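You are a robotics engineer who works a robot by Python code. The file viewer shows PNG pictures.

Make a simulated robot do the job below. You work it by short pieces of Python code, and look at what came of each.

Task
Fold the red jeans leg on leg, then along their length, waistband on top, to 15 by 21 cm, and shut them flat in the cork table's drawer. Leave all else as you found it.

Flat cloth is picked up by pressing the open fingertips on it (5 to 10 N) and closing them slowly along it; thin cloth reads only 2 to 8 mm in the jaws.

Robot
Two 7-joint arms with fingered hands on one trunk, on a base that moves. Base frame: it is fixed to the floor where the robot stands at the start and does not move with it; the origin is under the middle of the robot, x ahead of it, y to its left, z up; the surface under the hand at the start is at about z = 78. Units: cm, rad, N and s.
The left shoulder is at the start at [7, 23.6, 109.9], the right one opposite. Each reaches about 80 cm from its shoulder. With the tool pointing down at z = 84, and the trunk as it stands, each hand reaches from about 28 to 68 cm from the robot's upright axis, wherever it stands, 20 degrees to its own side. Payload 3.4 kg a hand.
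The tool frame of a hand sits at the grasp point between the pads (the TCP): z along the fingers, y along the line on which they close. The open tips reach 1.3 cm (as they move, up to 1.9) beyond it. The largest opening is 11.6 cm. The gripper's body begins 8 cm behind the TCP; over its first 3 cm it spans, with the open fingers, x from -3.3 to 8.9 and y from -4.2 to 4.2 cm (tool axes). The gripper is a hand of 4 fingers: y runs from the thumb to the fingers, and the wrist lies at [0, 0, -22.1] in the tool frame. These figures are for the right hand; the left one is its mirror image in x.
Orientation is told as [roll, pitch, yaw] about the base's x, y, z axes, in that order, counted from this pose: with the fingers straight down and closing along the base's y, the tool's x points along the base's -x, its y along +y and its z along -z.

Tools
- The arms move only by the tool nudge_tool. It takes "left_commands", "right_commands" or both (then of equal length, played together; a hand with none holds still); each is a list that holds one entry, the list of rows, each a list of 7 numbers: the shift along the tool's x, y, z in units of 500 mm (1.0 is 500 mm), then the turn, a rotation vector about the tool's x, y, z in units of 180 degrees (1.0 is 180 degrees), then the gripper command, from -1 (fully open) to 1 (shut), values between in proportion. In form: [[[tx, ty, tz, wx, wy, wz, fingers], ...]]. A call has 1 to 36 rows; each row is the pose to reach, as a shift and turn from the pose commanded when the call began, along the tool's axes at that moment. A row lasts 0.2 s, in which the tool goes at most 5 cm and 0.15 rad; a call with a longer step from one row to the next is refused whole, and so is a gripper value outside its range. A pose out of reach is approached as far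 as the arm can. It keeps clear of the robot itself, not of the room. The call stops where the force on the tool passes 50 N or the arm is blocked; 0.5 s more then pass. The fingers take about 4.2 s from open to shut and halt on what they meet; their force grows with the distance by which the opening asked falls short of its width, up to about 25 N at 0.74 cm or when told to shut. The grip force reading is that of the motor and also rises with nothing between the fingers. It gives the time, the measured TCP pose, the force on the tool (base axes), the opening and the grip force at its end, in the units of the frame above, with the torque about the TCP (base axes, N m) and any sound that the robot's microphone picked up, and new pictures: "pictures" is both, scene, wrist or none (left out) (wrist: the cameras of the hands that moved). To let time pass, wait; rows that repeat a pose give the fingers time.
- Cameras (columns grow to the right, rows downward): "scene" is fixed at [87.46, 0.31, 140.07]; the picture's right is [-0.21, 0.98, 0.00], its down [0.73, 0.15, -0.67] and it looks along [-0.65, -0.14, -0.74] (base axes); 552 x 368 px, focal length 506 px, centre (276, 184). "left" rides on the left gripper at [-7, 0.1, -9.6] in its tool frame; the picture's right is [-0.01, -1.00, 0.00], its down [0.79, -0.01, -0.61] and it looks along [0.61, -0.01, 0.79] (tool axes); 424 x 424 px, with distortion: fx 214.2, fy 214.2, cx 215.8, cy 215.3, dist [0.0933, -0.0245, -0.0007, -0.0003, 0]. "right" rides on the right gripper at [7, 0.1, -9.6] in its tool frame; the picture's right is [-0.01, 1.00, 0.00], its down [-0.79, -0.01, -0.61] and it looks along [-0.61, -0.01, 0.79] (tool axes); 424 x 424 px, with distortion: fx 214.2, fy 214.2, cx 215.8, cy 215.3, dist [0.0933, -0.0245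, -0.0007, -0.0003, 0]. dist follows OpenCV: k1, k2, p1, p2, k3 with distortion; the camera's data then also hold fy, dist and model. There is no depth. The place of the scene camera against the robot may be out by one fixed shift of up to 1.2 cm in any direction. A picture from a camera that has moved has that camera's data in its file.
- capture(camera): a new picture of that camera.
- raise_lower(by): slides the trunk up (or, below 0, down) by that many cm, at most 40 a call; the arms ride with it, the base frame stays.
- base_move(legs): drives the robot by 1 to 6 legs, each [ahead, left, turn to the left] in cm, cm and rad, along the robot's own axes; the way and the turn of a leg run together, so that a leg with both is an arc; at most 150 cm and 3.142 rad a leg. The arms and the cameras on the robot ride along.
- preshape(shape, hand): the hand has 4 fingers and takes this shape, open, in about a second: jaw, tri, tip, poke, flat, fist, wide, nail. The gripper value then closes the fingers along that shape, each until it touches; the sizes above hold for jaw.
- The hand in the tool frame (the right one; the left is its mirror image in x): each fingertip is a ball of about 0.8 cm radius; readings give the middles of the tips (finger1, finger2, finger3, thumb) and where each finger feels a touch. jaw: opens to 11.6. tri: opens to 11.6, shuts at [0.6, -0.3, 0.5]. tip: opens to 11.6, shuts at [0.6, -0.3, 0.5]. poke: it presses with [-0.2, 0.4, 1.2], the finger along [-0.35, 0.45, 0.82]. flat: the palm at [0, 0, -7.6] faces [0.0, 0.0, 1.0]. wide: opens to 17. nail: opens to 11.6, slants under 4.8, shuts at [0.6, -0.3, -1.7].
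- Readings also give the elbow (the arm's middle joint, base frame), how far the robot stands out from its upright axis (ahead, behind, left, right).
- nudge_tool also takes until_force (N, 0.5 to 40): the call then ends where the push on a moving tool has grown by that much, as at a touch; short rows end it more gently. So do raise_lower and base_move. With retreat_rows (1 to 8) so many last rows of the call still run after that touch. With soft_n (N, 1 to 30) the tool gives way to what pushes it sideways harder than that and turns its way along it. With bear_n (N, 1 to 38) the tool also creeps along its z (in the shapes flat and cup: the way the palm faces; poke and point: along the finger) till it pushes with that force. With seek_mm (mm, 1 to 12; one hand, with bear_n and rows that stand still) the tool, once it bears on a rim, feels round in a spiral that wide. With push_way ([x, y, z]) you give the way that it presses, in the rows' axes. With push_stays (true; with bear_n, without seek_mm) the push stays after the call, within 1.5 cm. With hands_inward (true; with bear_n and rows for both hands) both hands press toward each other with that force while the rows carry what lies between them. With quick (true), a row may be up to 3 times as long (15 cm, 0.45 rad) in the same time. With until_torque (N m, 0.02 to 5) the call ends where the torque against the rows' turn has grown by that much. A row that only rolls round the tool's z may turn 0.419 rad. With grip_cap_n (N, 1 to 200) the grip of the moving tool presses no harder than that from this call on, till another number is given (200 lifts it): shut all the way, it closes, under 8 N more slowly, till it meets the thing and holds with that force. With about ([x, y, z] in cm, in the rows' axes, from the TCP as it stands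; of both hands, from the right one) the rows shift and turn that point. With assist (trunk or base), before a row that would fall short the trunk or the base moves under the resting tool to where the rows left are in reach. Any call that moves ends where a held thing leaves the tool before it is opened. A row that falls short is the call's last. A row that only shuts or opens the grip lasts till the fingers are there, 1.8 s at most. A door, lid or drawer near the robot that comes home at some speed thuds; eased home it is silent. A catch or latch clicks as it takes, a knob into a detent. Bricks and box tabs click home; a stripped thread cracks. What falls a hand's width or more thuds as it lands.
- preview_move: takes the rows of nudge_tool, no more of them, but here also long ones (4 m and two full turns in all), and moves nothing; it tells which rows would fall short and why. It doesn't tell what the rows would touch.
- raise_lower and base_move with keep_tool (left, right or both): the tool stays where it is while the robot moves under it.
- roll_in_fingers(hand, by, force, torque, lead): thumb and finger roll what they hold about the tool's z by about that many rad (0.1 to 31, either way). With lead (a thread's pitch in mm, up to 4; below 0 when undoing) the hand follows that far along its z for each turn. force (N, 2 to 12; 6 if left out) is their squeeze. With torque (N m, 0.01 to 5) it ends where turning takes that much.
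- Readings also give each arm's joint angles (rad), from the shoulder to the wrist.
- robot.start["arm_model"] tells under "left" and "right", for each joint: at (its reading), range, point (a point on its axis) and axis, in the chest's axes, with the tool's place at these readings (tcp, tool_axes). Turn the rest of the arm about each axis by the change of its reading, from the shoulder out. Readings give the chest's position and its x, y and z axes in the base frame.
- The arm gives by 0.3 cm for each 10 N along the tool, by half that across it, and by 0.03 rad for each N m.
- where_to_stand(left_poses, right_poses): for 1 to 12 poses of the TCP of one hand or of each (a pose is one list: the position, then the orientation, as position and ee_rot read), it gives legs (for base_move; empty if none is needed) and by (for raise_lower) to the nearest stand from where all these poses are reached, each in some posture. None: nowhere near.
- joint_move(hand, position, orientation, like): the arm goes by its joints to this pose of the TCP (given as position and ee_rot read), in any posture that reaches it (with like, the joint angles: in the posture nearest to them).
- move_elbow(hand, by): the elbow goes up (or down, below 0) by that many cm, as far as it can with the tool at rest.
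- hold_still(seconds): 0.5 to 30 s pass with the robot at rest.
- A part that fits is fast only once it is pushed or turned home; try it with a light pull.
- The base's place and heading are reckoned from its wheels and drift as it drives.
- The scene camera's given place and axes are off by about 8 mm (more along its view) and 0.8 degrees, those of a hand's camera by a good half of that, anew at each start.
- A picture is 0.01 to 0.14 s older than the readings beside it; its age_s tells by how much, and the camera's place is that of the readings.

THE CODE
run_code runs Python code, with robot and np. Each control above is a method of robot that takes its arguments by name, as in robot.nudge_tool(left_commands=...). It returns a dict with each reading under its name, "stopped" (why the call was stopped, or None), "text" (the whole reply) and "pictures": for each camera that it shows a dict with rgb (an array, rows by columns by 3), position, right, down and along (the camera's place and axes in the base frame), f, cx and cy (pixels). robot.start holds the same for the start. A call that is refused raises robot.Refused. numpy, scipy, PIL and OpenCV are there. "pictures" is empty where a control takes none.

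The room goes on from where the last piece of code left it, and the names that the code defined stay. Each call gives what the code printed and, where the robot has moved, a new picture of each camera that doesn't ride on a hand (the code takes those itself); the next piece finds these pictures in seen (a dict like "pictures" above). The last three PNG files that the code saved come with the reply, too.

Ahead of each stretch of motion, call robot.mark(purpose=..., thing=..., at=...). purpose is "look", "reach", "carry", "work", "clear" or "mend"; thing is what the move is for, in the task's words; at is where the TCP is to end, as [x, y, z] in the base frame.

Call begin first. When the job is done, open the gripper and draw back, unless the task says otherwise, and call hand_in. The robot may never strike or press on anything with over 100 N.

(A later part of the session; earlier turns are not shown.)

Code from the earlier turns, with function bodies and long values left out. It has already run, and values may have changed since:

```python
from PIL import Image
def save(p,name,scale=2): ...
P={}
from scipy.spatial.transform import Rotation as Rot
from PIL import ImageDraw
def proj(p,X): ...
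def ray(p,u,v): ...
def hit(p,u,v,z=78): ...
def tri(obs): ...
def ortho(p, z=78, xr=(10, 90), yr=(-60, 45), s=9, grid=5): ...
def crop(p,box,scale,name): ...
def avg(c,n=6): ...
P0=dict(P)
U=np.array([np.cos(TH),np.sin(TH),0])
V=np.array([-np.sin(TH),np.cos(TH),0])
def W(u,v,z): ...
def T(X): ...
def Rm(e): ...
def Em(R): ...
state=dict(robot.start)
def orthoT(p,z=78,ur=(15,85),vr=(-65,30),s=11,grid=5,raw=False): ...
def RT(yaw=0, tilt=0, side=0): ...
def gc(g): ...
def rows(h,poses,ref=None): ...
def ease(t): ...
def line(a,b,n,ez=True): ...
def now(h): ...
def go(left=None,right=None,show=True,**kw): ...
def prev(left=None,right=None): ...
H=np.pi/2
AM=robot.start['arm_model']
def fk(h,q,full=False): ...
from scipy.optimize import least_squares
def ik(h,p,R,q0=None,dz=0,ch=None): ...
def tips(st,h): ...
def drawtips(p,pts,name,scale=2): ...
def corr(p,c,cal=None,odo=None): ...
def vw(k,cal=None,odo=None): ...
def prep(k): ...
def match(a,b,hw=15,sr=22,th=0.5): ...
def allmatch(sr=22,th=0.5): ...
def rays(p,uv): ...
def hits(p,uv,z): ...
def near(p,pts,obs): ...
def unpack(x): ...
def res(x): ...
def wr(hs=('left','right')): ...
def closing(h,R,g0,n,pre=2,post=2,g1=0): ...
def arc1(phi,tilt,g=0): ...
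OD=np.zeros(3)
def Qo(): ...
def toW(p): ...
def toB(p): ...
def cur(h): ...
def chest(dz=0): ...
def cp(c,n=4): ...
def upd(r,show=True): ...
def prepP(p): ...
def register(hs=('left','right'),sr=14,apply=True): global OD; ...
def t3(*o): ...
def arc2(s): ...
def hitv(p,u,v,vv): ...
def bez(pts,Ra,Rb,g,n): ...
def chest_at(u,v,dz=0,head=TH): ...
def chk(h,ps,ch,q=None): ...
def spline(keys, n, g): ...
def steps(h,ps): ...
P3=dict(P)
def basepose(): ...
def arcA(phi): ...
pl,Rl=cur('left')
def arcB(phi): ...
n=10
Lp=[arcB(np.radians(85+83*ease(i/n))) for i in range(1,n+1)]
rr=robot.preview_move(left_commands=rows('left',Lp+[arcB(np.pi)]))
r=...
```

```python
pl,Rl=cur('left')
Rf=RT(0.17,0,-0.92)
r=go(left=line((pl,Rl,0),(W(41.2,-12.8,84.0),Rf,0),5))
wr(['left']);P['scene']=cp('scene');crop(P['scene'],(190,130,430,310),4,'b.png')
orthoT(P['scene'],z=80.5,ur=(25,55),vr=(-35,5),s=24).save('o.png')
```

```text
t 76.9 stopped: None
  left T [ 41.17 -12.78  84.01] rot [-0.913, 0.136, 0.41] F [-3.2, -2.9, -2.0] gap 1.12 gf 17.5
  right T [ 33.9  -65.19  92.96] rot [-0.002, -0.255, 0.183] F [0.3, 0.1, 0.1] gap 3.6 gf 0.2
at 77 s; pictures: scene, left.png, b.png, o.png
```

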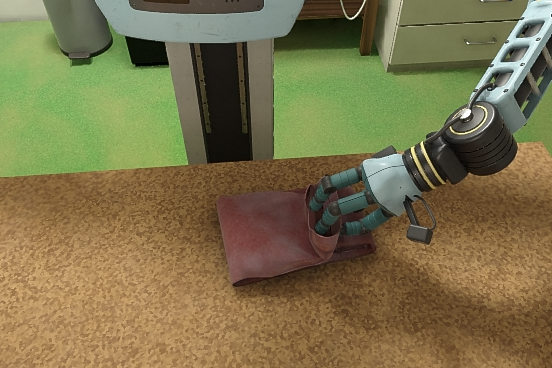

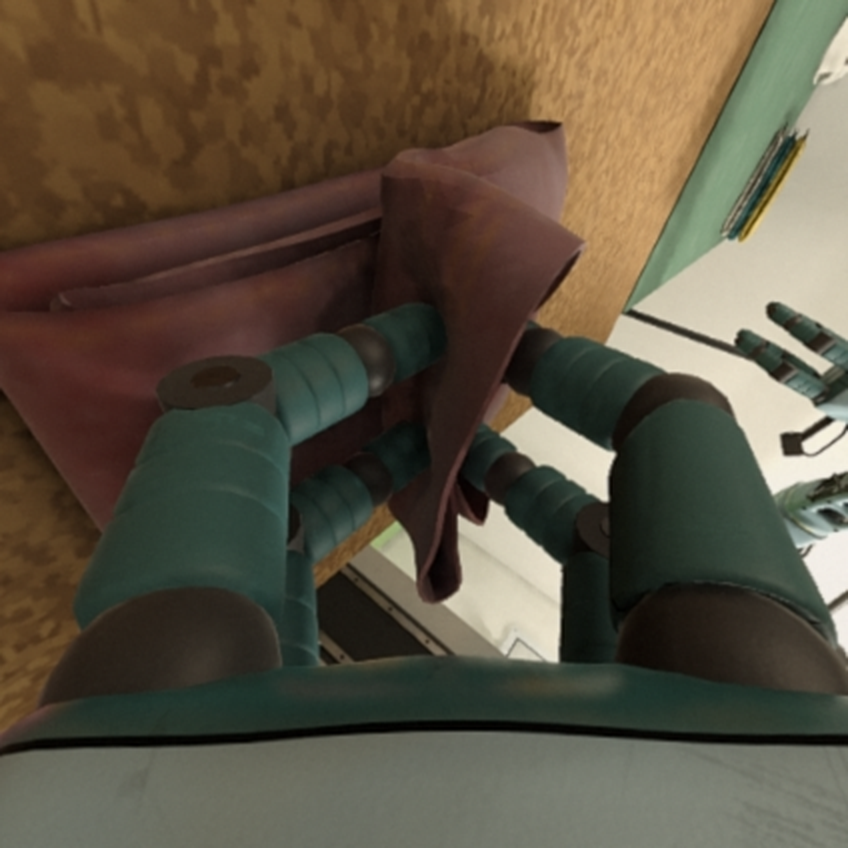

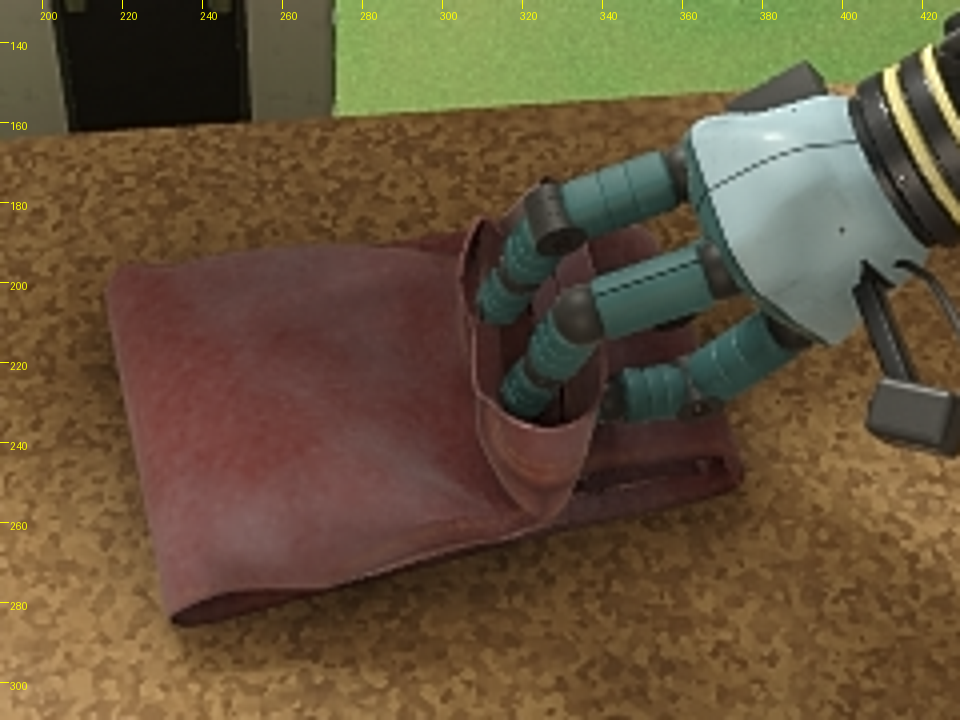

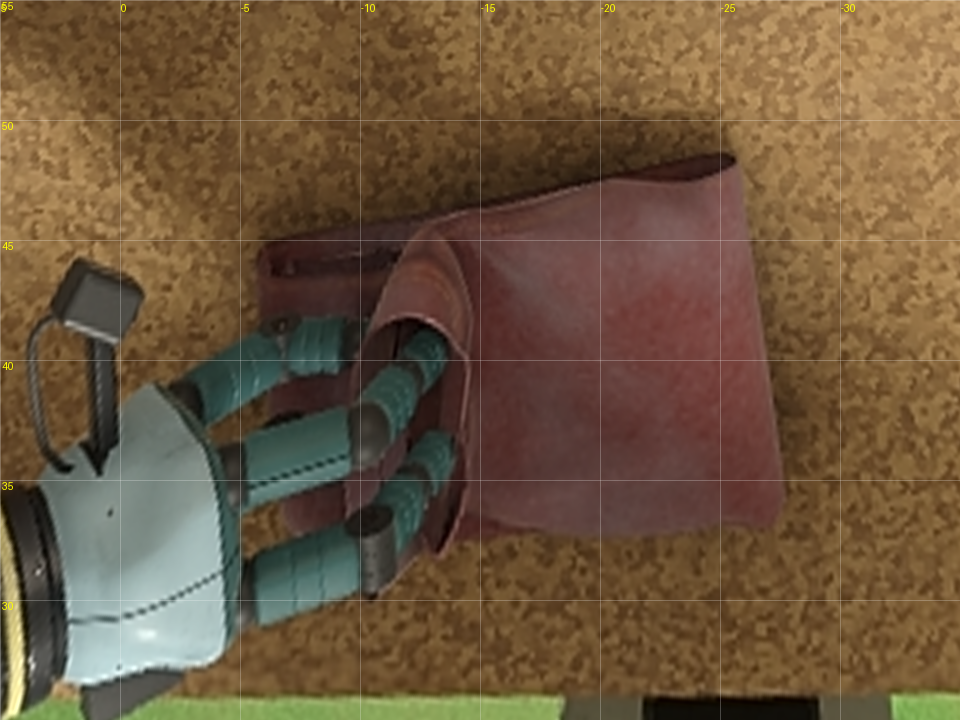

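```python
robot.mark(purpose='clear',thing='red jeans',at=toB(W(40,-4,86)))
pl,Rl=cur('left')
p1=W(41.1,-12.0,84.7)
Lp=line((pl,Rl,0),(p1,Rl,3.4),8)+line((p1,Rl,3.4),(W(40.0,-4.5,85.0),RT(0.17,0,-0.88),3.4),9)
r=go(left=Lp)
wr(['left']);P['scene']=cp('scene');crop(P['scene'],(190,130,430,310),4,'b.png')
orthoT(P['scene'],z=80.5,ur=(25,55),vr=(-35,5),s=24).save('o.png')
```

```text
t 81.5 stopped: None
  left T [40.04 -4.53 85.  ] rot [-0.88, 0.129, 0.41] F [-3.5, -4.3, -1.6] gap 3.32 gf 0.0
  right T [ 33.9  -65.18  92.97] rot [-0.002, -0.255, 0.185] F [-0.1, 0.2, 0.1] gap 3.6 gf 0.0
at 81 s; pictures: scene, left.png, b.png, o.png
```

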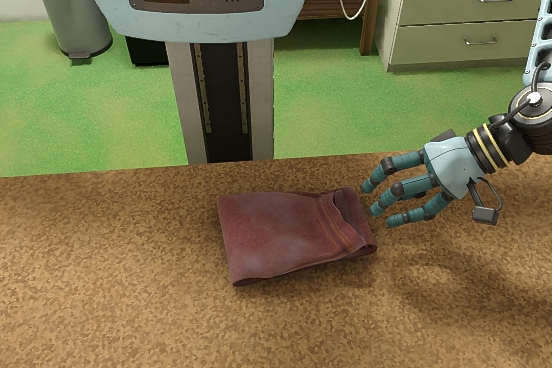

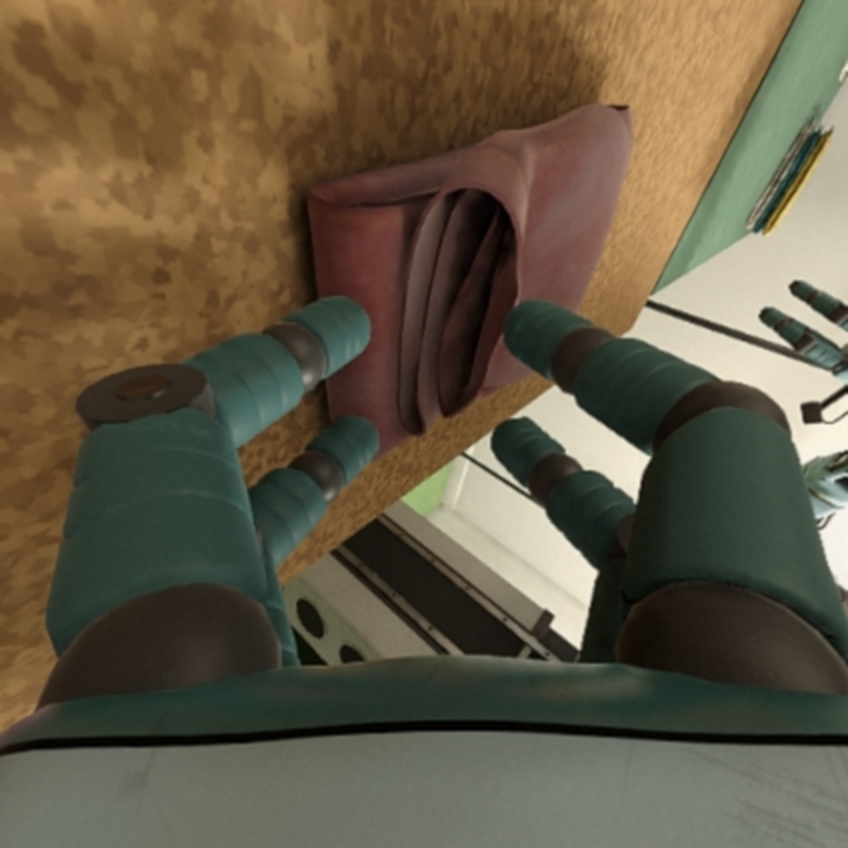

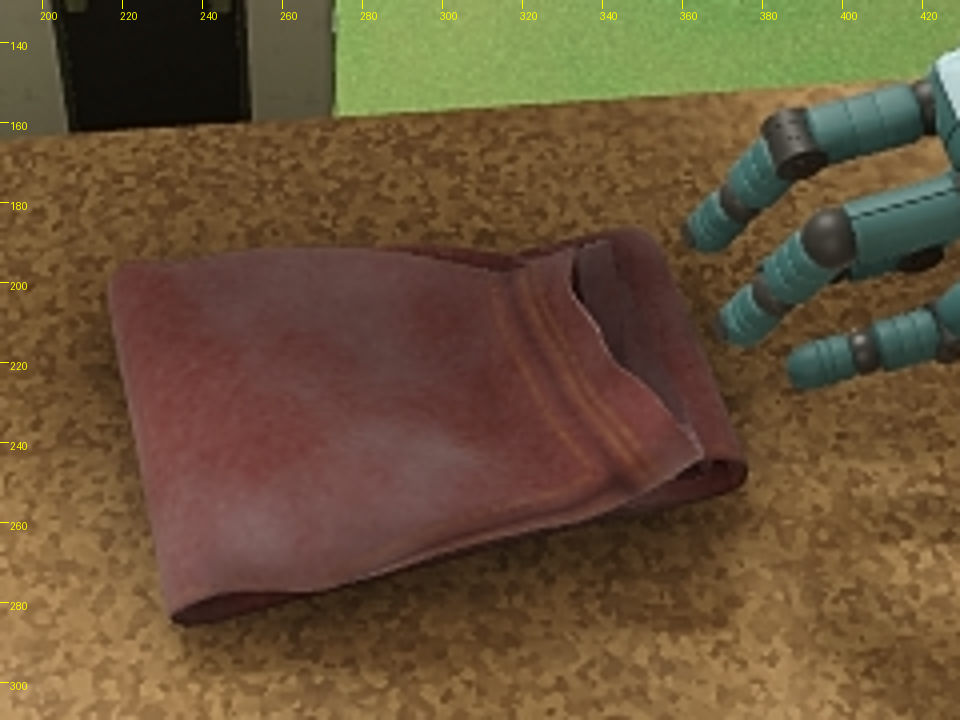

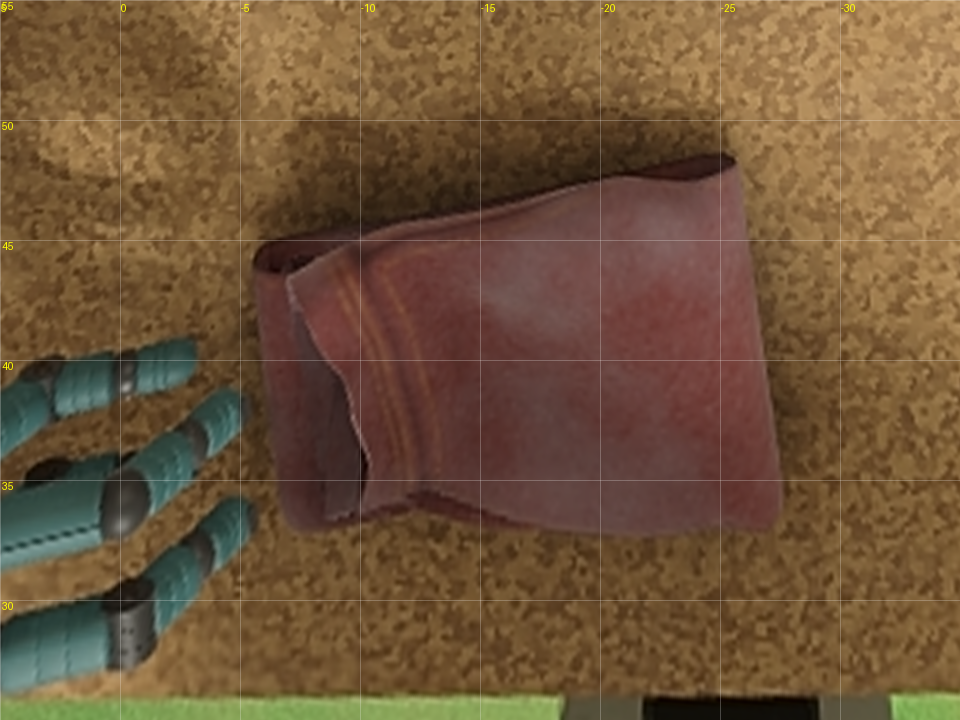

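```python
S=P['scene'];L=P['left']; P4=dict(P)
print('foldA far',t3((S,376,246),(L,155,96)))
print('foldB far',t3((S,232,283),(L,314,54)))
print('waist far',t3((S,365,243),(L,232,95)))
print('waist top',t3((S,344,222),(L,259,135)))
print('foldB near',T(hit(S,218,197,80.5)).round(1),'foldA near',T(hit(S,352,189,80.5)).round(1))
for z in(0,30,60):
    print(z,'basket',T(hit(vw('L0'),10,250,z)).round(0),T(hit(vw('L0'),10,300,z)).round(0),'bowl',T(hit(P3['left'],20,240,z)).round(0),'bar',T(hit(P3['left'],20,280,z)).round(0),'cab',T(hit(P3['left'],165,287,z)).round(0))
print('scene floor',[T(hit(S,u,v,0)).round(0) for u,v in((160,66),(388,72),(80,60),(540,70))])
crop(P3['left'],(0,150,150,380),4,'a.png');crop(P0['left'],(0,180,150,380),4,'b.png');crop(P4['left'],(130,40,330,240),5,'c.png')
```

```text
foldA far (array([43.4, -5.1, 79.1]), array([0.27, 0.27]))
foldB far (array([ 47.6, -25.7,  79.7]), array([0.08, 0.08]))
waist far (array([44.6, -7.5, 82.4]), array([0.07, 0.07]))
waist top (array([ 42.2, -10. ,  83.8]), array([0.23, 0.23]))
foldB near [ 33.2 -27.4  80.5] foldA near [33.4 -7.  80.5]
0 basket [ -9. 151.   0.] [-54. 194.   0.] bowl [-54. 126.   0.] bar [-93. 145.   0.] cab [-103.   47.    0.]
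30 basket [ 10. 106.  30.] [-22. 137.  30.] bowl [-25.  91.  30.] bar [-52. 104.  30.] cab [-60.  36.  30.]
60 basket [30. 61. 60.] [11. 79. 60.] bowl [ 4. 56. 60.] bar [-11.  64.  60.] cab [-16.  25.  60.]
scene floor [array([-114.,  -59.,    0.]), array([-101.,   44.,    0.]), array([-122.,  -97.,    0.]), array([-97., 113.,   0.])]
at 81 s; pictures: a.png, b.png, c.png
```

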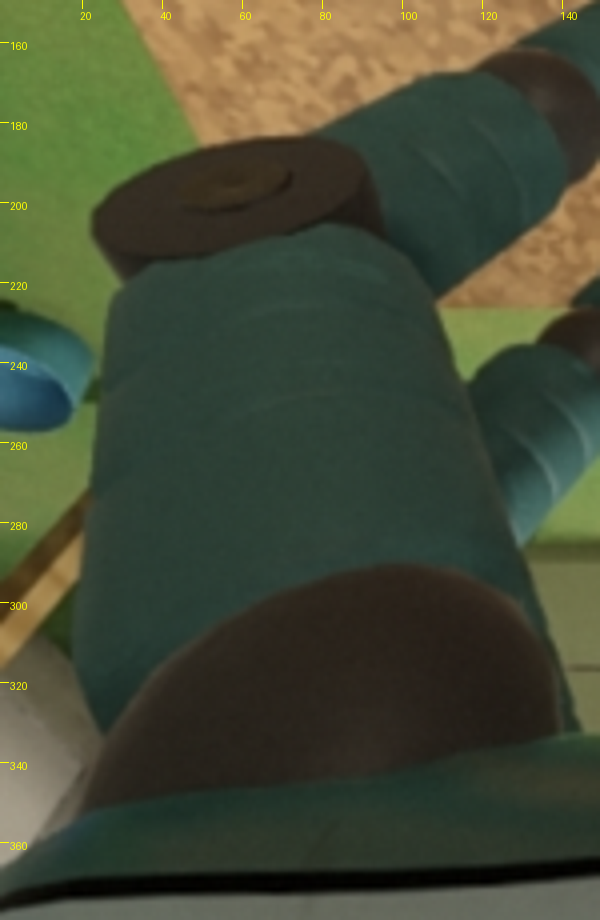

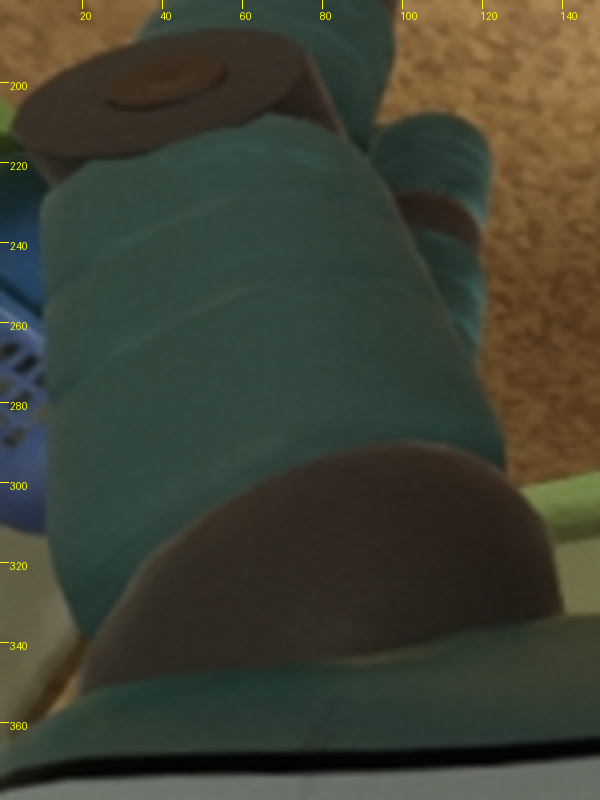

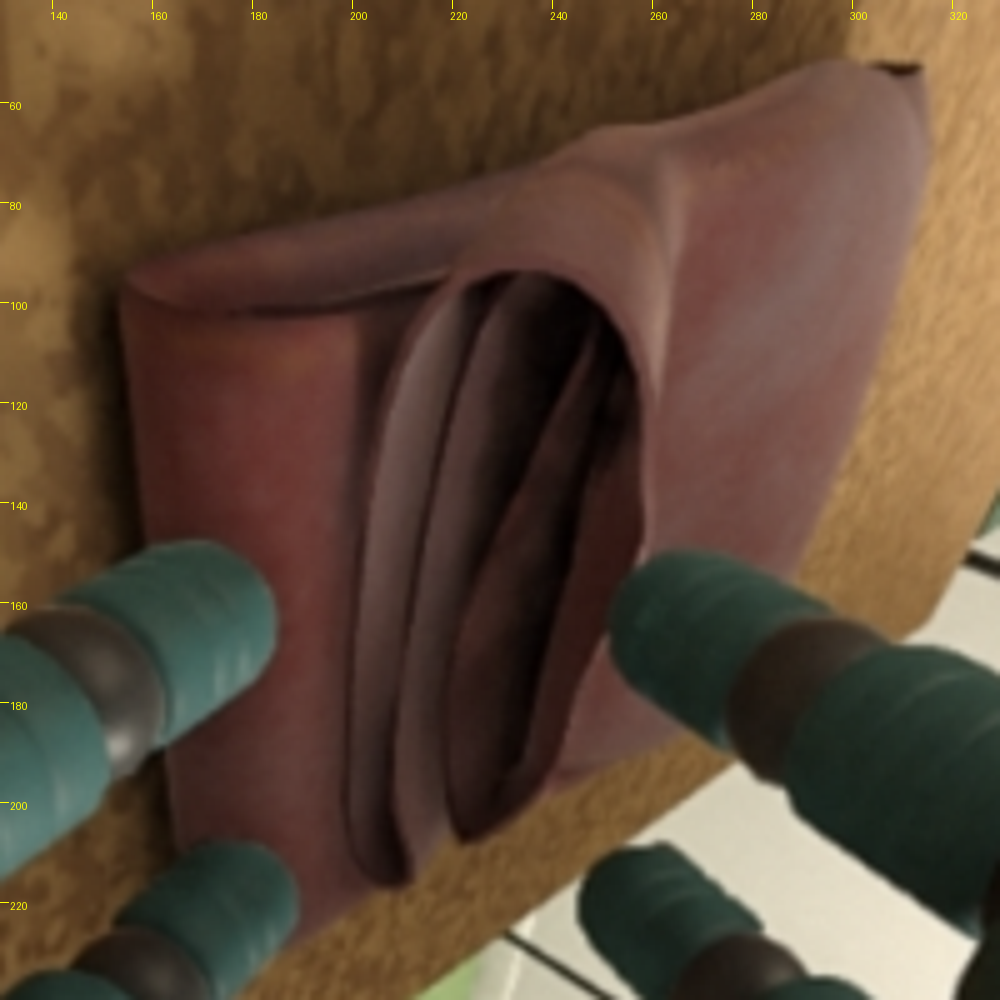

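```python
def drive(u,v,hd,**kw):
    (bu,bv),h0=basepose(); d=np.array([u-bu,v-bv]); a=-(h0+hd)/2
    d=np.array([[np.cos(a),-np.sin(a)],[np.sin(a),np.cos(a)]])@d
    r=upd(robot.base_move(legs=[[float(d[0]),float(d[1]),float(hd-h0)]],**kw)); print('base',basepose()); return r
robot.mark(purpose='reach',thing="cork table's drawer",at=toB(W(20,-8,70)))
r=drive(-24,8,0)
wr()
```

```text
t 84.3 stopped: None
  left T [12.28 33.92 84.95] rot [-0.878, 0.131, 0.52] F [-2.7, -3.8, -1.5] gap 3.32 gf 0.1
  right T [ 12.81 -27.03  92.9 ] rot [0.0, -0.253, 0.293] F [-0.2, -0.2, 0.2] gap 3.6 gf 0.0
base (array([-23.2,   7.1]), np.float64(0.005))
at 84 s; pictures: scene, left.png, right.png
```

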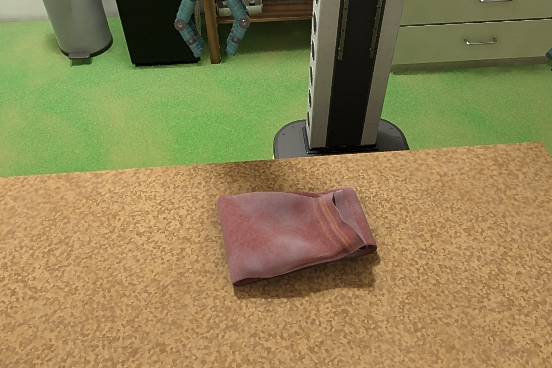

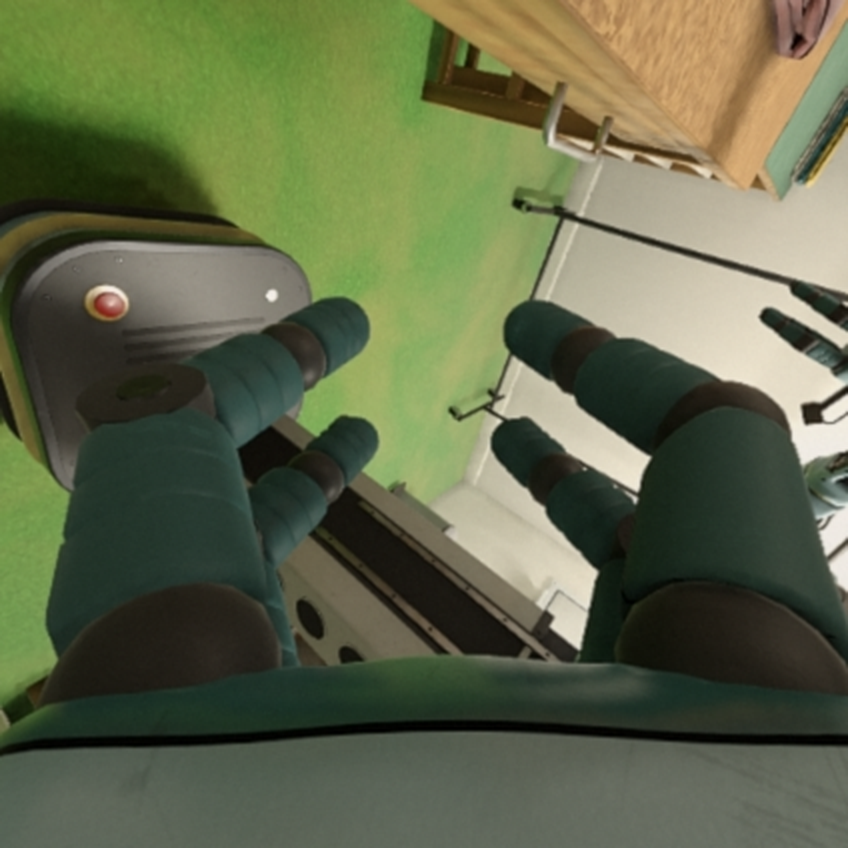

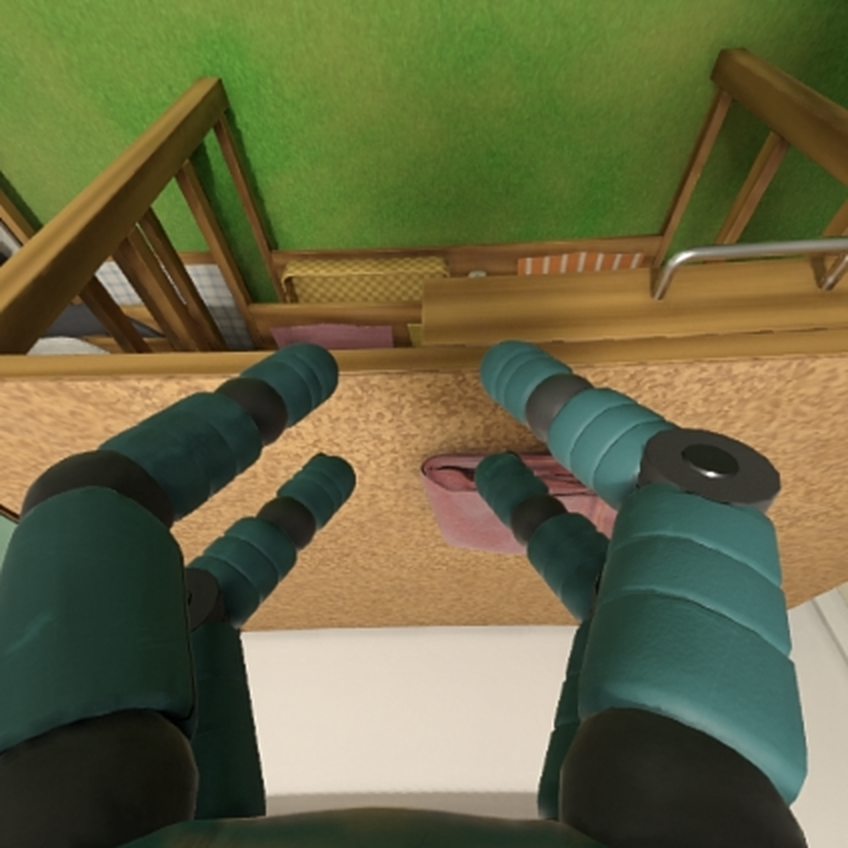

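```python
register(('right',),sr=20); print(OD,basepose())
P['left']=cp('left',8);P['right']=cp('right',8);P5=dict(P)
crop(P['left'],(195,0,395,110),6,'a.png');crop(P['right'],(195,100,424,200),5,'b.png');crop(P['right'],(195,210,325,290),8,'c.png')
```

```text
right 107 matches
shift [-1.038 -0.338 -0.011] res 0.031086194488267438
[-0.85853037  0.22283104 -0.01543233] (array([-23.8,   8. ]), np.float64(-0.006))
at 84 s; pictures: a.png, b.png, c.png
```

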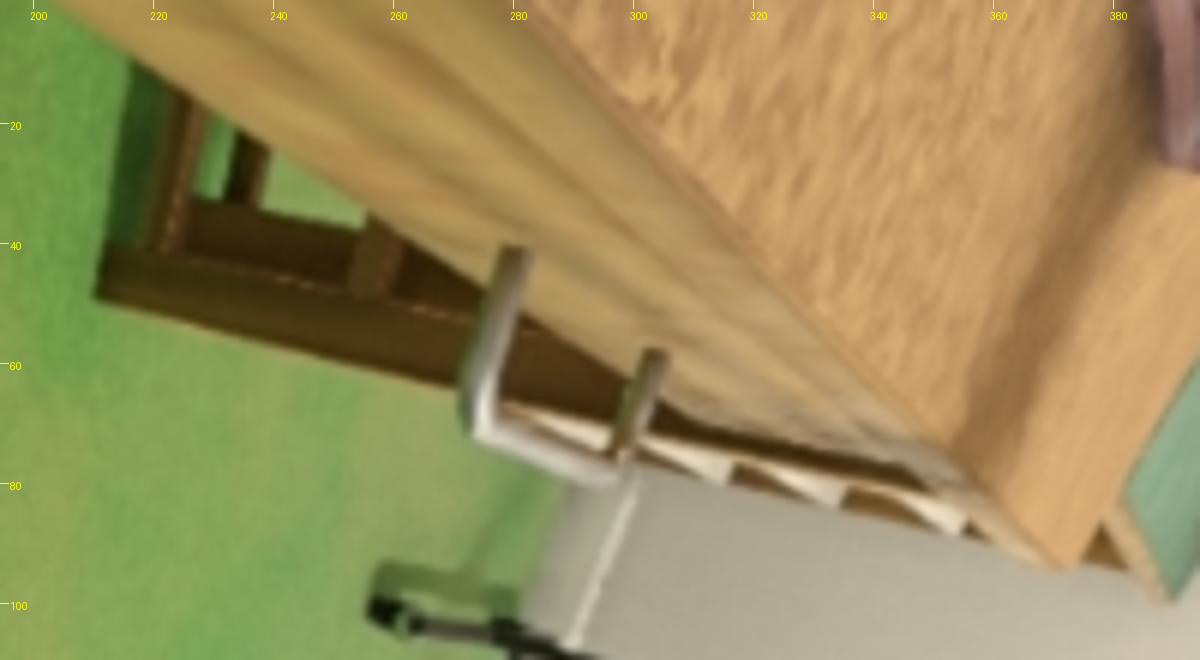

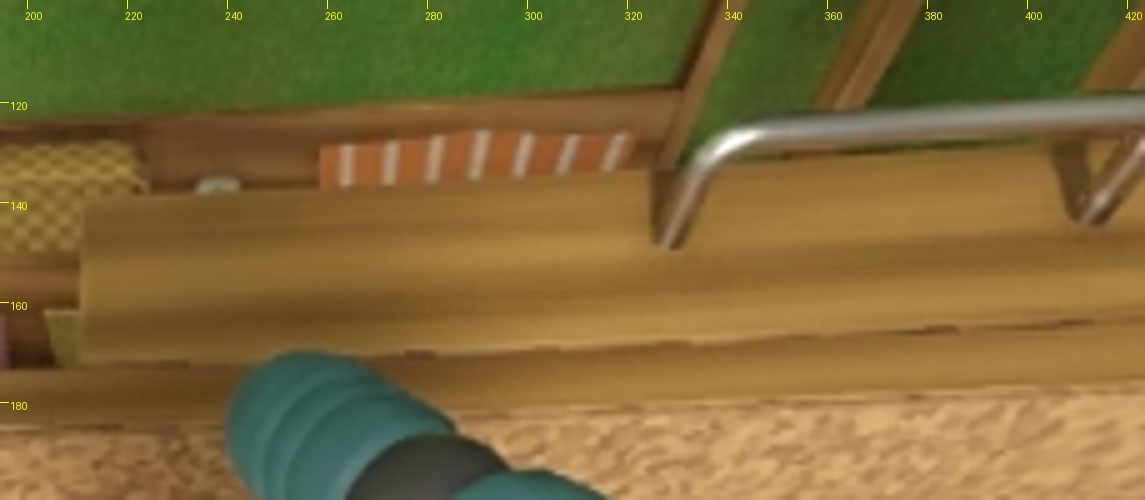

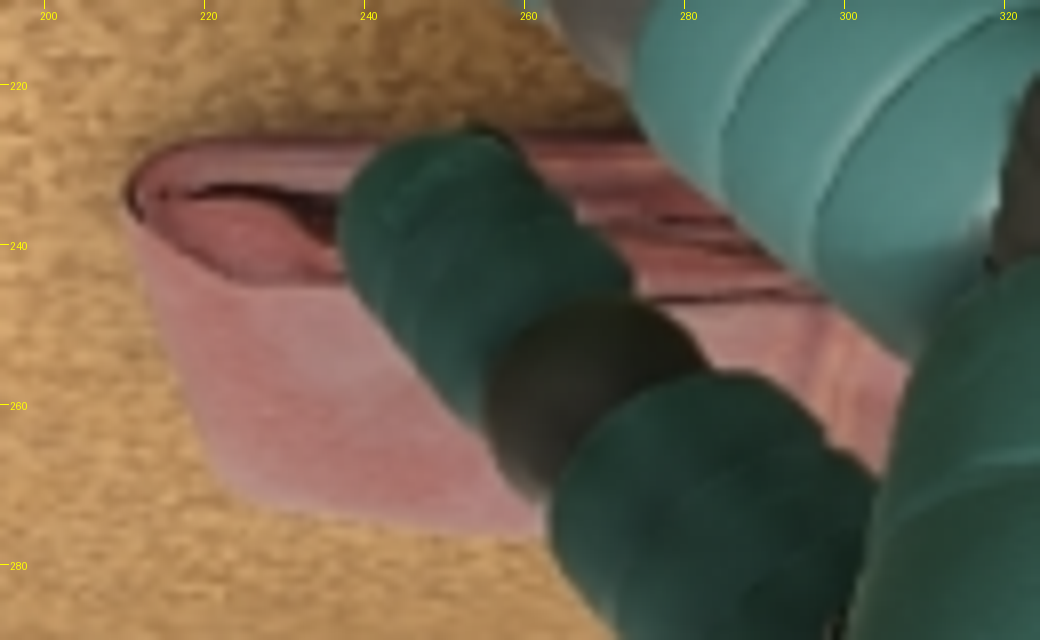

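```python
L=P['left'];R_=P['right']
print('post R',t3((R_,328,148),(L,303.5,58.5)))
print('post L',t3((R_,411,143),(L,280.5,41.5)))
print('bend R',t3((R_,339,128),(L,297.5,77.5)))
def hitu(p,u,v,uu):
    d=ray(p,u,v); t=(uu-p['position']@U)/(d@U); return T(p['position']+t*d).round(1)
print('table edge',T(hit(R_,200,186,78.1)).round(1),T(hit(R_,420,176.5,78.1)).round(1),T(hit(L,283,0,78.1)).round(1))
for uu in (23.6,24.0):
  print(uu,'front R bottom',hitu(R_,211.5,139,uu),'R top',hitu(R_,210.5,171.5,uu),'under top',hitu(R_,200,173.5,uu),'bottom',hitu(R_,400,129.5,uu),hitu(L,206,0,uu))
for uu in(18.8,19.2,19.6): print('bar',hitu(R_,360,124.5,uu),hitu(R_,420,121,uu),hitu(L,275,70,uu))
print('legs',T(hit(R_,372,24,0)).round(0),T(hit(R_,361,24,0)).round(0),T(hit(R_,104,39,0)).round(0))
print('packet side', [hitu(R_,u,v,33.3) for u,v in((210,233),(225,226.5),(225,245),(290,246))])
```

```text
post R (array([23.7, -8.5, 70.1]), array([0.12, 0.12]))
post L (array([23.7,  3.5, 70.1]), array([0.07, 0.07]))
bend R (array([20.5, -8.3, 70.4]), array([0.08, 0.08]))
table edge [ 23.6 -28.5  78.1] [23.2  0.1 78.1] [23.4 21.4 78.1]
23.6 front R bottom [ 23.6 -27.   66.7] R top [ 23.6 -27.1  75. ] under top [ 23.6 -28.6  75.4] bottom [23.6  3.5 66.6] [23.6 17.8 66.6]
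24.0 front R bottom [ 24. -27.  66.] R top [ 24.  -27.1  74.6] under top [ 24.  -28.7  75. ] bottom [24.   4.1 66. ] [24.  16.1 65.1]
bar [18.8 -7.2 72.6] [18.8  0.  72.6] [18.8 23.6 80.5]
bar [19.2 -6.7 71.9] [19.2  0.6 71.9] [19.2 17.6 77.6]
bar [19.6 -6.3 71.2] [19.6  1.3 71.3] [19.6 11.6 74.7]
legs [26. 28.  0.] [25. 24.  0.] [ 26. -66.   0.]
packet side [array([ 33.3, -27.6,  79.6]), array([ 33.3, -25. ,  78.3]), array([ 33.3, -25.1,  82. ]), array([ 33.3, -14.7,  82.4])]
at 84 s; pictures: none, as the robot has not moved
```

```python
print(state['right_joint angles'],state['left_joint angles'])
for yw in (H,-H):
  for tl in (0.9,1.15):
    print(yw,tl)
    pr,Rr_=cur('right')
    path=line((pr,Rr_,4),(W(20.4,-2.5,70.2)-6*RT(yw,tl)[:,2],RT(yw,tl),4),6)+[(W(20.4,-2.5,70.2),RT(yw,tl),4)]
    chk('right',[p[:2] for p in path[1::2]+path[-1:]],chest())
    rr=robot.preview_move(right_commands=rows('right',path)); print(rr['text'][:400])
```

```text
[1.777, 1.742, -1.588, 2.424, -1.618, 1.524, 2.267] [1.267, 1.702, -1.651, 2.039, -0.74, 0.99, -1.41]
1.5707963267948966 0.9
  right [ 13. -20.  87.] [ 1.3   1.42 -1.39  2.49 -2.06  1.47  2.25] 2.38 [-11. -42. 109.]
  right [15. -9. 79.] [ 1.43  0.9  -2.09  2.49 -2.84  1.55  2.31] 0.11 [  1. -36. 106.]
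  right [16. -2. 74.] [ 1.67  0.18 -2.55  2.24 -2.84  1.51  2.56] 0.52 [ 10. -19. 110.]
  right [20. -2. 70.] [ 1.6   0.17 -2.55  2.02 -2.84  1.34  2.5 ] 1.29 [ 10. -19. 109.]
right hand would fall short: row 2, 3, 4, 5, 6, 7 (row 2: joint 4 at its end (1 is at the shoulder); short by 5.5 cm and 0.314 rad; another posture of the arm reaches the last pose; with assist the robot looks for a place from which the rows are in reach)
right fingertips at the last pose, as now bent (base frame): [[20.4, 1.5, 68.0], [19.3, 5.1, 67.9], [22.3, 6.1, 71.9], [23.5, 2.6, 71.9]]
1.5707963267948966 1.15
  right [ 13. -20.  87.] [ 1.11  1.36 -1.25  2.49 -2.19  1.53  2.31] 3.56 [ -9. -42. 107.]
  right [14. -9. 79.] [ 1.73  0.43 -2.55  2.46 -2.84  1.67  2.89] 0.25 [  8. -26. 112.]
  right [15. -2. 73.] [ 1.5  -0.   -2.55  2.11 -2.84  1.81  2.65] 3.79 [ 10. -14. 106.]
  right [20. -2. 70.] [ 1.5   0.02 -2.55  1.92 -2.84  1.61  2.58] 4.56 [ 10. -15. 106.]
right hand would fall short: row 1, 2, 3, 4, 5, 6, 7 (row 1: joint 4 at its end (1 is at the shoulder); short by 0.9 cm and 0.052 rad; another posture of the arm reaches the last pose; with assist the robot looks for a place from which the rows are in reach)
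right fingertips at the last pose, as now bent (base frame): [[21.0, 1.7, 67.8], [19.8, 5.3, 67.6], [21.9, 6.0, 72.4], [23.0, 2.5, 72.4]]
-1.5707963267948966 0.9
  right [ 13. -20.  87.] [ 1.43  1.65 -1.54  2.49 -1.88  1.15  2.9 ] 1.65 [-17. -43. 110.]
  right [15. -9. 79.] [ 2.04  2.12 -2.55  2.49 -2.13  0.66  2.98] 12.78 [-28. -40. 102.]
  right [16. -2. 74.] [ 1.75  2.22 -2.55  2.49 -1.95  0.23  2.98] 22.62 [-32. -38. 105.]
  right [20. -2. 70.] [ 1.19  0.57 -2.13  2.03 -0.04 -1.39  2.04] 0.0 [  5. -29. 100.]
right hand would fall short: row 2, 3, 4, 5, 6, 7 (row 2: joint 4 at its end (1 is at the shoulder); short by 3.7 cm and 0.192 rad; another posture of the arm reaches the last pose; with assist the robot looks for a place from which the rows are in reach)
right fingertips at the last pose, as now bent (base frame): [[22.2, 6.1, 71.9], [23.5, 2.5, 71.9], [20.4, 1.5, 67.9], [19.3, 5.0, 67.9]]
-1.5707963267948966 1.15
  right [ 13. -20.  87.] [ 1.34  1.72 -1.5   2.49 -1.9   1.01  2.84] 2.46 [-18. -43. 110.]
  right [14. -9. 79.] [ 1.89  2.14 -2.55  2.49 -2.25  0.39  2.98] 12.25 [-29. -39. 104.]
  right [15. -2. 73.] [ 0.81  0.66 -1.99  2.12 -0.57 -1.62  1.93] 0.0 [ -1. -30.  93.]
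  right [20. -2. 70.] [ 0.85  0.62 -1.94  1.93 -0.5  -1.46  1.97] 0.0 [  0. -29.  94.]
right hand would fall short: row 2, 3, 4, 5, 6, 7 (row 2: joint 4 at its end (1 is at the shoulder); short by 4.7 cm and 0.262 rad; another posture of the arm reaches the last pose; with assist the robot looks for a place from which the rows are in reach)
right fingertips at the last pose, as now bent (base frame): [[21.7, 6.0, 72.3], [23.0, 2.4, 72.4], [21.0, 1.7, 67.6], [19.9, 5.2, 67.6]]
at 84 s; pictures: scene
```

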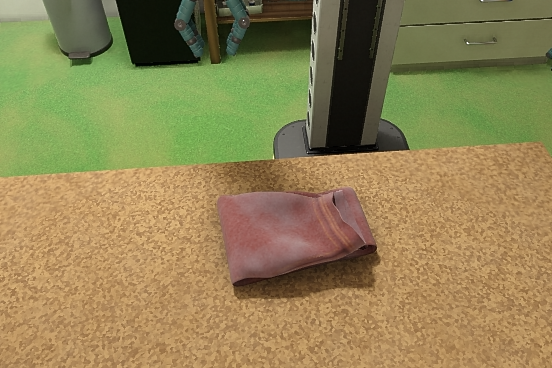

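```python
def margin(h,q):
    rg=np.array(AM[h]['range']); return np.minimum(q-rg[:,0],rg[:,1]-q).min()
def ik2(h,p,R,q0,ch,m=0.12):
    c,C=ch; pl=C.T@(np.asarray(p)-c); Rl=C.T@R; rg=np.array(AM[h]['range']); q0=np.array(q0)
    def f(q):
        a,B=fk(h,q); return np.r_[a-pl,30*Rot.from_matrix(B@Rl.T).as_rotvec(),0.1*(q-q0)]
    s=least_squares(f,np.clip(q0,rg[:,0]+m+.01,rg[:,1]-m-.01),bounds=(rg[:,0]+m,rg[:,1]-m),max_nfev=25)
    return s.x,np.linalg.norm(s.fun[:6])
for bu,bv,dz in((-24,8,-10),(-24,8,-20),(-30,8,-12),(-38,8,-12),(-38,8,-20),(-30,25,-12),(-38,0,-15),(-38,20,-15),(-24,-10,-15)):
    ch=chest_at(bu,bv,dz); q=[1.3,0.9,-1.7,2,-2.3,1,1.3]; o=[]
    for pu in(20.4,15,10,5,0,-5):
        q,e=ik2('right',W(pu,-2.5,70.2),RT(H,0.9),q,ch); o.append(round(float(e),1))
        if pu==20.4: qq=q.round(2)
    print(bu,bv,dz,o,qq)
```

```text
-24 8 -10 [0.2, 1.2, 3.4, 4.7, 6.2, 8.7] [ 1.86  0.36 -2.45  2.3  -2.74  1.36  2.37]
-24 8 -20 [1.7, 5.3, 7.9, 9.5, 10.4, 12.1] [ 1.26  0.73 -1.55  2.39 -2.74  1.68  1.59]
-30 8 -12 [0.0, 0.0, 1.7, 4.2, 5.7, 6.9] [ 1.73  0.56 -2.22  2.16 -2.74  1.27  2.03]
-38 8 -12 [0.0, 0.0, 0.0, 0.0, 2.8, 4.9] [ 1.46  0.62 -1.89  1.86 -2.74  1.15  1.68]
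-38 8 -20 [0.0, 0.0, 0.0, 2.7, 5.9, 8.3] [ 1.54  0.68 -1.73  1.96 -2.57  1.26  1.52]
-30 25 -12 [1.8, 2.6, 5.3, 8.2, 9.9, 10.7] [ 0.06  1.15 -0.4   2.25 -2.74  0.99  0.94]
-38 0 -15 [0.0, 0.0, 0.0, 0.0, 0.0, 1.1] [ 1.38  0.39 -1.7   1.75 -2.7   1.32  1.59]
-38 20 -15 [0.0, 0.5, 1.6, 5.2, 9.4, 12.9] [ 1.4   1.04 -1.73  2.01 -2.7   0.98  1.4 ]
-24 -10 -15 [0.0, 0.0, 0.0, 1.1, 4.2, 7.4] [ 1.32  0.05 -1.75  1.89 -2.73  1.75  1.84]
at 84 s; pictures: none, as the robot has not moved
```

```python
robot.mark(purpose='reach',thing="cork table's drawer handle",at=toB(W(20.4,-2.5,70.2)))
r=drive(-42,-3,0)
r=upd(robot.raise_lower(by=-15,keep_tool='left'))
print(r['right_joint angles'],r['chest position'])
RH=RT(H,0.9)
pr,Rr_=cur('right')
pre=W(20.4,-2.5,70.2)-5.5*RH[:,2]
Rp=bez([pr,W(5,-15,78),pre],Rr_,RH,4.0,18)
print(steps('right',Rp))
rr=robot.preview_move(right_commands=rows('right',Rp+[(W(pu,-2.5,70.2),RH,4) for pu in(20.4,15,10,5,0,-4,-8)])); print(rr['text'][:500])
wr()
```

```text
t 86.4 stopped: None
  left T [-6.26 24.13 85.01] rot [-0.878, 0.129, 0.532] F [-2.7, -3.3, -1.8] gap 3.32 gf 0.0
  right T [ -5.65 -36.81  92.98] rot [0.0, -0.255, 0.307] F [0.2, -0.2, 0.1] gap 3.6 gf 0.0
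base (array([-41.5,  -2.7]), np.float64(0.008))
t 89.2 stopped: None
  left T [-6.24 24.13 85.05] rot [-0.878, 0.129, 0.532] F [-2.9, -3.6, -1.8] gap 3.32 gf 0.0
  right T [ -5.62 -36.74  78.02] rot [-0.002, -0.255, 0.307] F [0.1, 0.1, 0.7] gap 3.6 gf 0.1
[1.819, 1.744, -1.632, 2.426, -1.625, 1.527, 2.269] [-37.77, -15.66, 95.23]
(np.float64(3.0), 0.121)
right hand would fall short: row 25 (row 25: the arm would meet the robot's body; short by 0.4 cm and 0.0 rad; the last pose is in reach with the trunk moved by 10.0 cm; with assist the robot looks for a place from which the rows are in reach)
right fingertips at the last pose, as now bent (base frame): [[-6.5, -7.3, 68.0], [-7.7, -3.7, 67.8], [-4.6, -2.7, 71.9], [-3.5, -6.2, 71.9]]
at 89 s; pictures: scene, left.png, right.png
```

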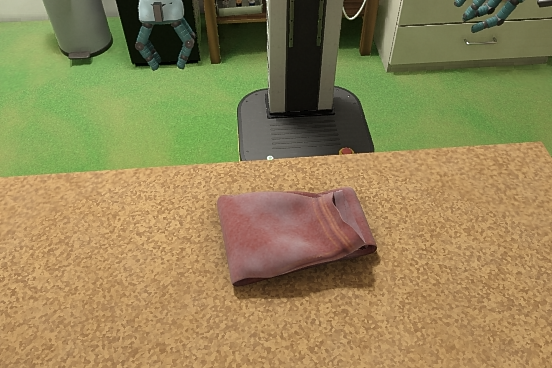

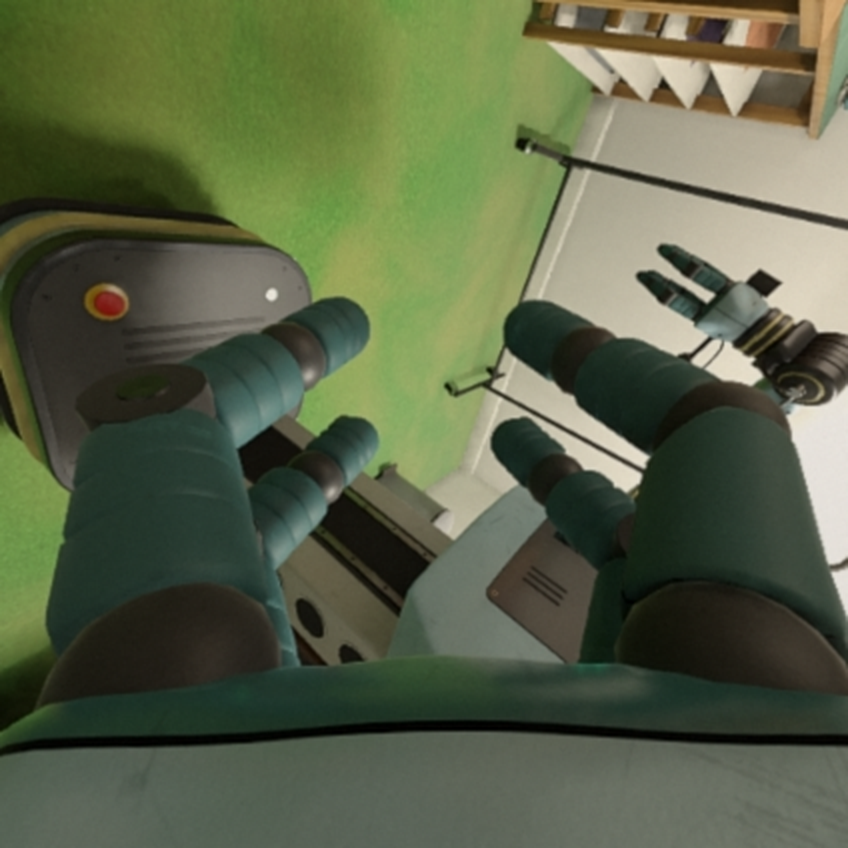

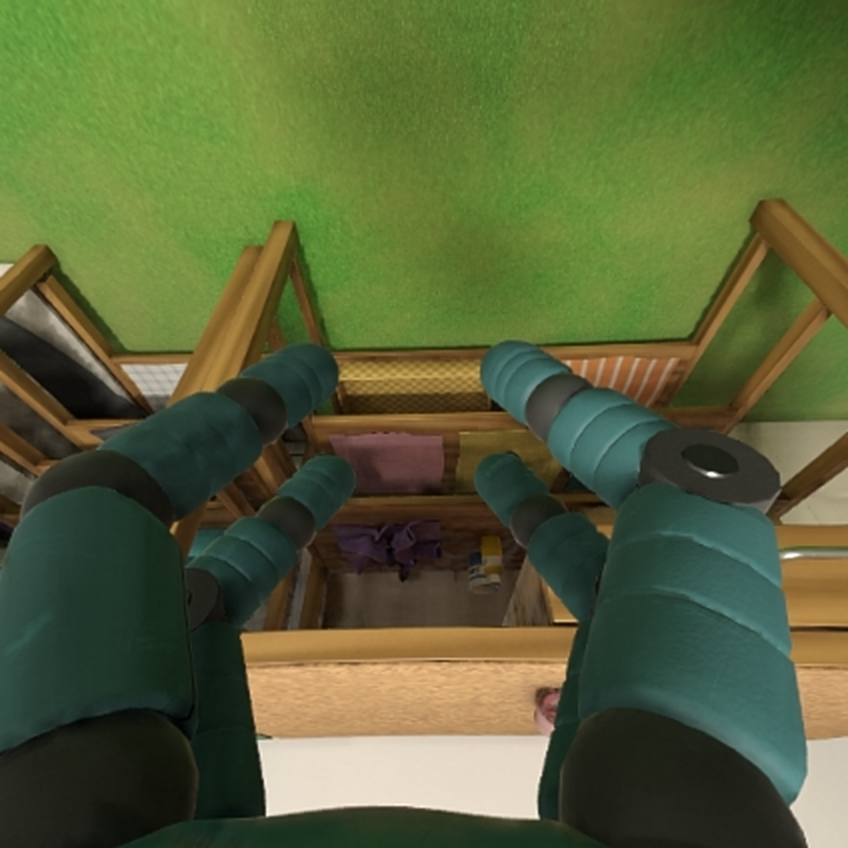

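```python
r=go(right=Rp); print(r['right_joint angles'])
P['right']=cp('right')
def drawpts(p,pts,name,scale=2):
    im=Image.fromarray(p['rgb']); im=im.resize((im.width*scale,im.height*scale),Image.LANCZOS); d=ImageDraw.Draw(im)
    for X in pts:
        u,v=(proj(p,X)+.5)*scale; d.ellipse([u-3,v-3,u+3,v+3],outline=(255,0,0))
    im.save(name)
drawpts(P['right'],[W(23.7,-8.5,70.1),W(23.7,3.5,70.1)]+[W(20.1,v,70.2) for v in(-7,-4,-1,2)]+[W(23.6,v,z) for v in(-5,0,5,10,15,20,22) for z in (66.6,75.2,78.1)],'a.png')
```

```text
t 94.1 stopped: None
  left T [-6.24 24.21 84.95] rot [-0.88, 0.129, 0.532] F [-2.9, -3.8, -1.5] gap 3.32 gf 0.0
  right T [16.14 -2.61 73.55] rot [-0.902, 0.004, 1.882] F [0.4, -1.9, 0.7] gap 4.0 gf 0.0
[1.696, 0.267, -1.93, 1.752, -2.461, 1.281, 1.78]
at 94 s; pictures: scene, a.png
```

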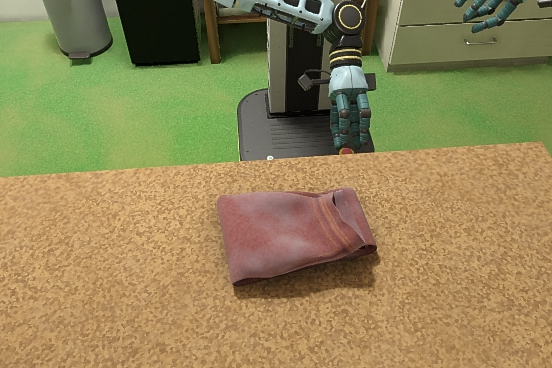

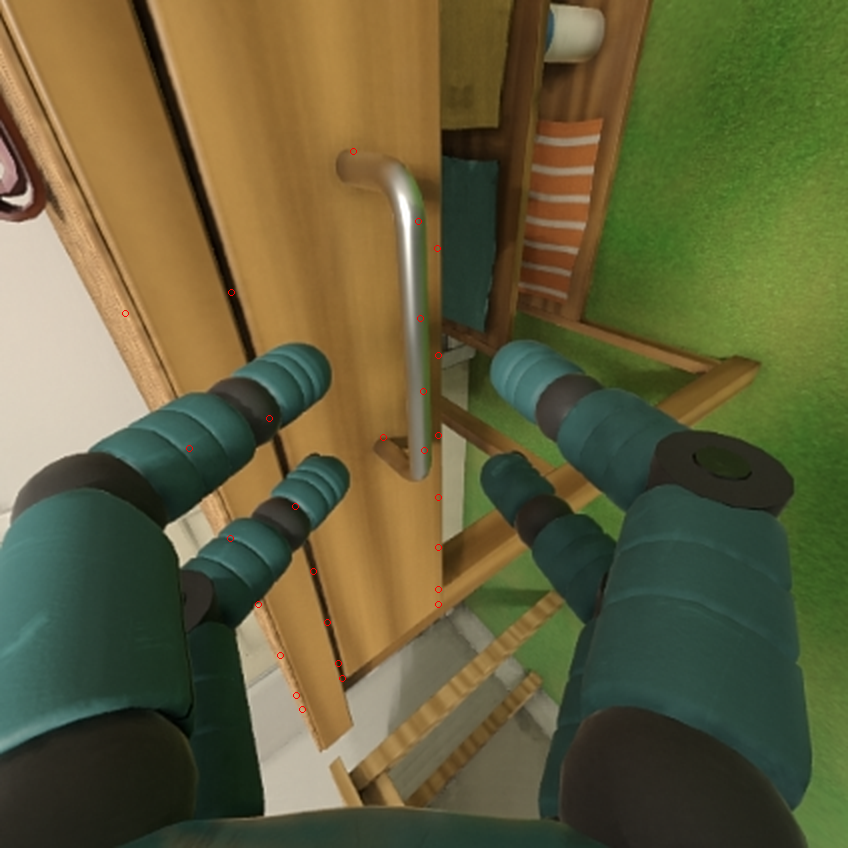

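```python
obs=[(W(23.7,-8.5,70.1),(347,166)),(W(23.7,3.5,70.1),(381,446))]
def f(x):
    o=[(proj(P['right'],X+x[0]*U+x[1]*V)+.5)*2-uv for X,uv in obs]
    return np.r_[np.ravel(o),(proj(P['right'],W(23.6,0,66.6)+x[0]*U)[0]+.5)*2-441]
s=least_squares(f,[0,0]); print(s.x,s.fun.round(1))
OD[:2]-=(s.x[0]*U+s.x[1]*V)[:2]
P['right']=cp('right')
# bar: intersect ray with z=70.15
print([T(hit(P['right'],u/2-.5,v/2-.5,70.15)).round(2) for u,v in((411,230),(416,340),(420,450))])
```

```text
[0.19034603 0.44269937] [ 5.4  0.8  1.5 -3.5 -5.3]
[array([20.36, -7.14, 70.15]), array([20.32, -3.46, 70.15]), array([20.32,  1.82, 70.15])]
at 94 s; pictures: none, as the robot has not moved
```

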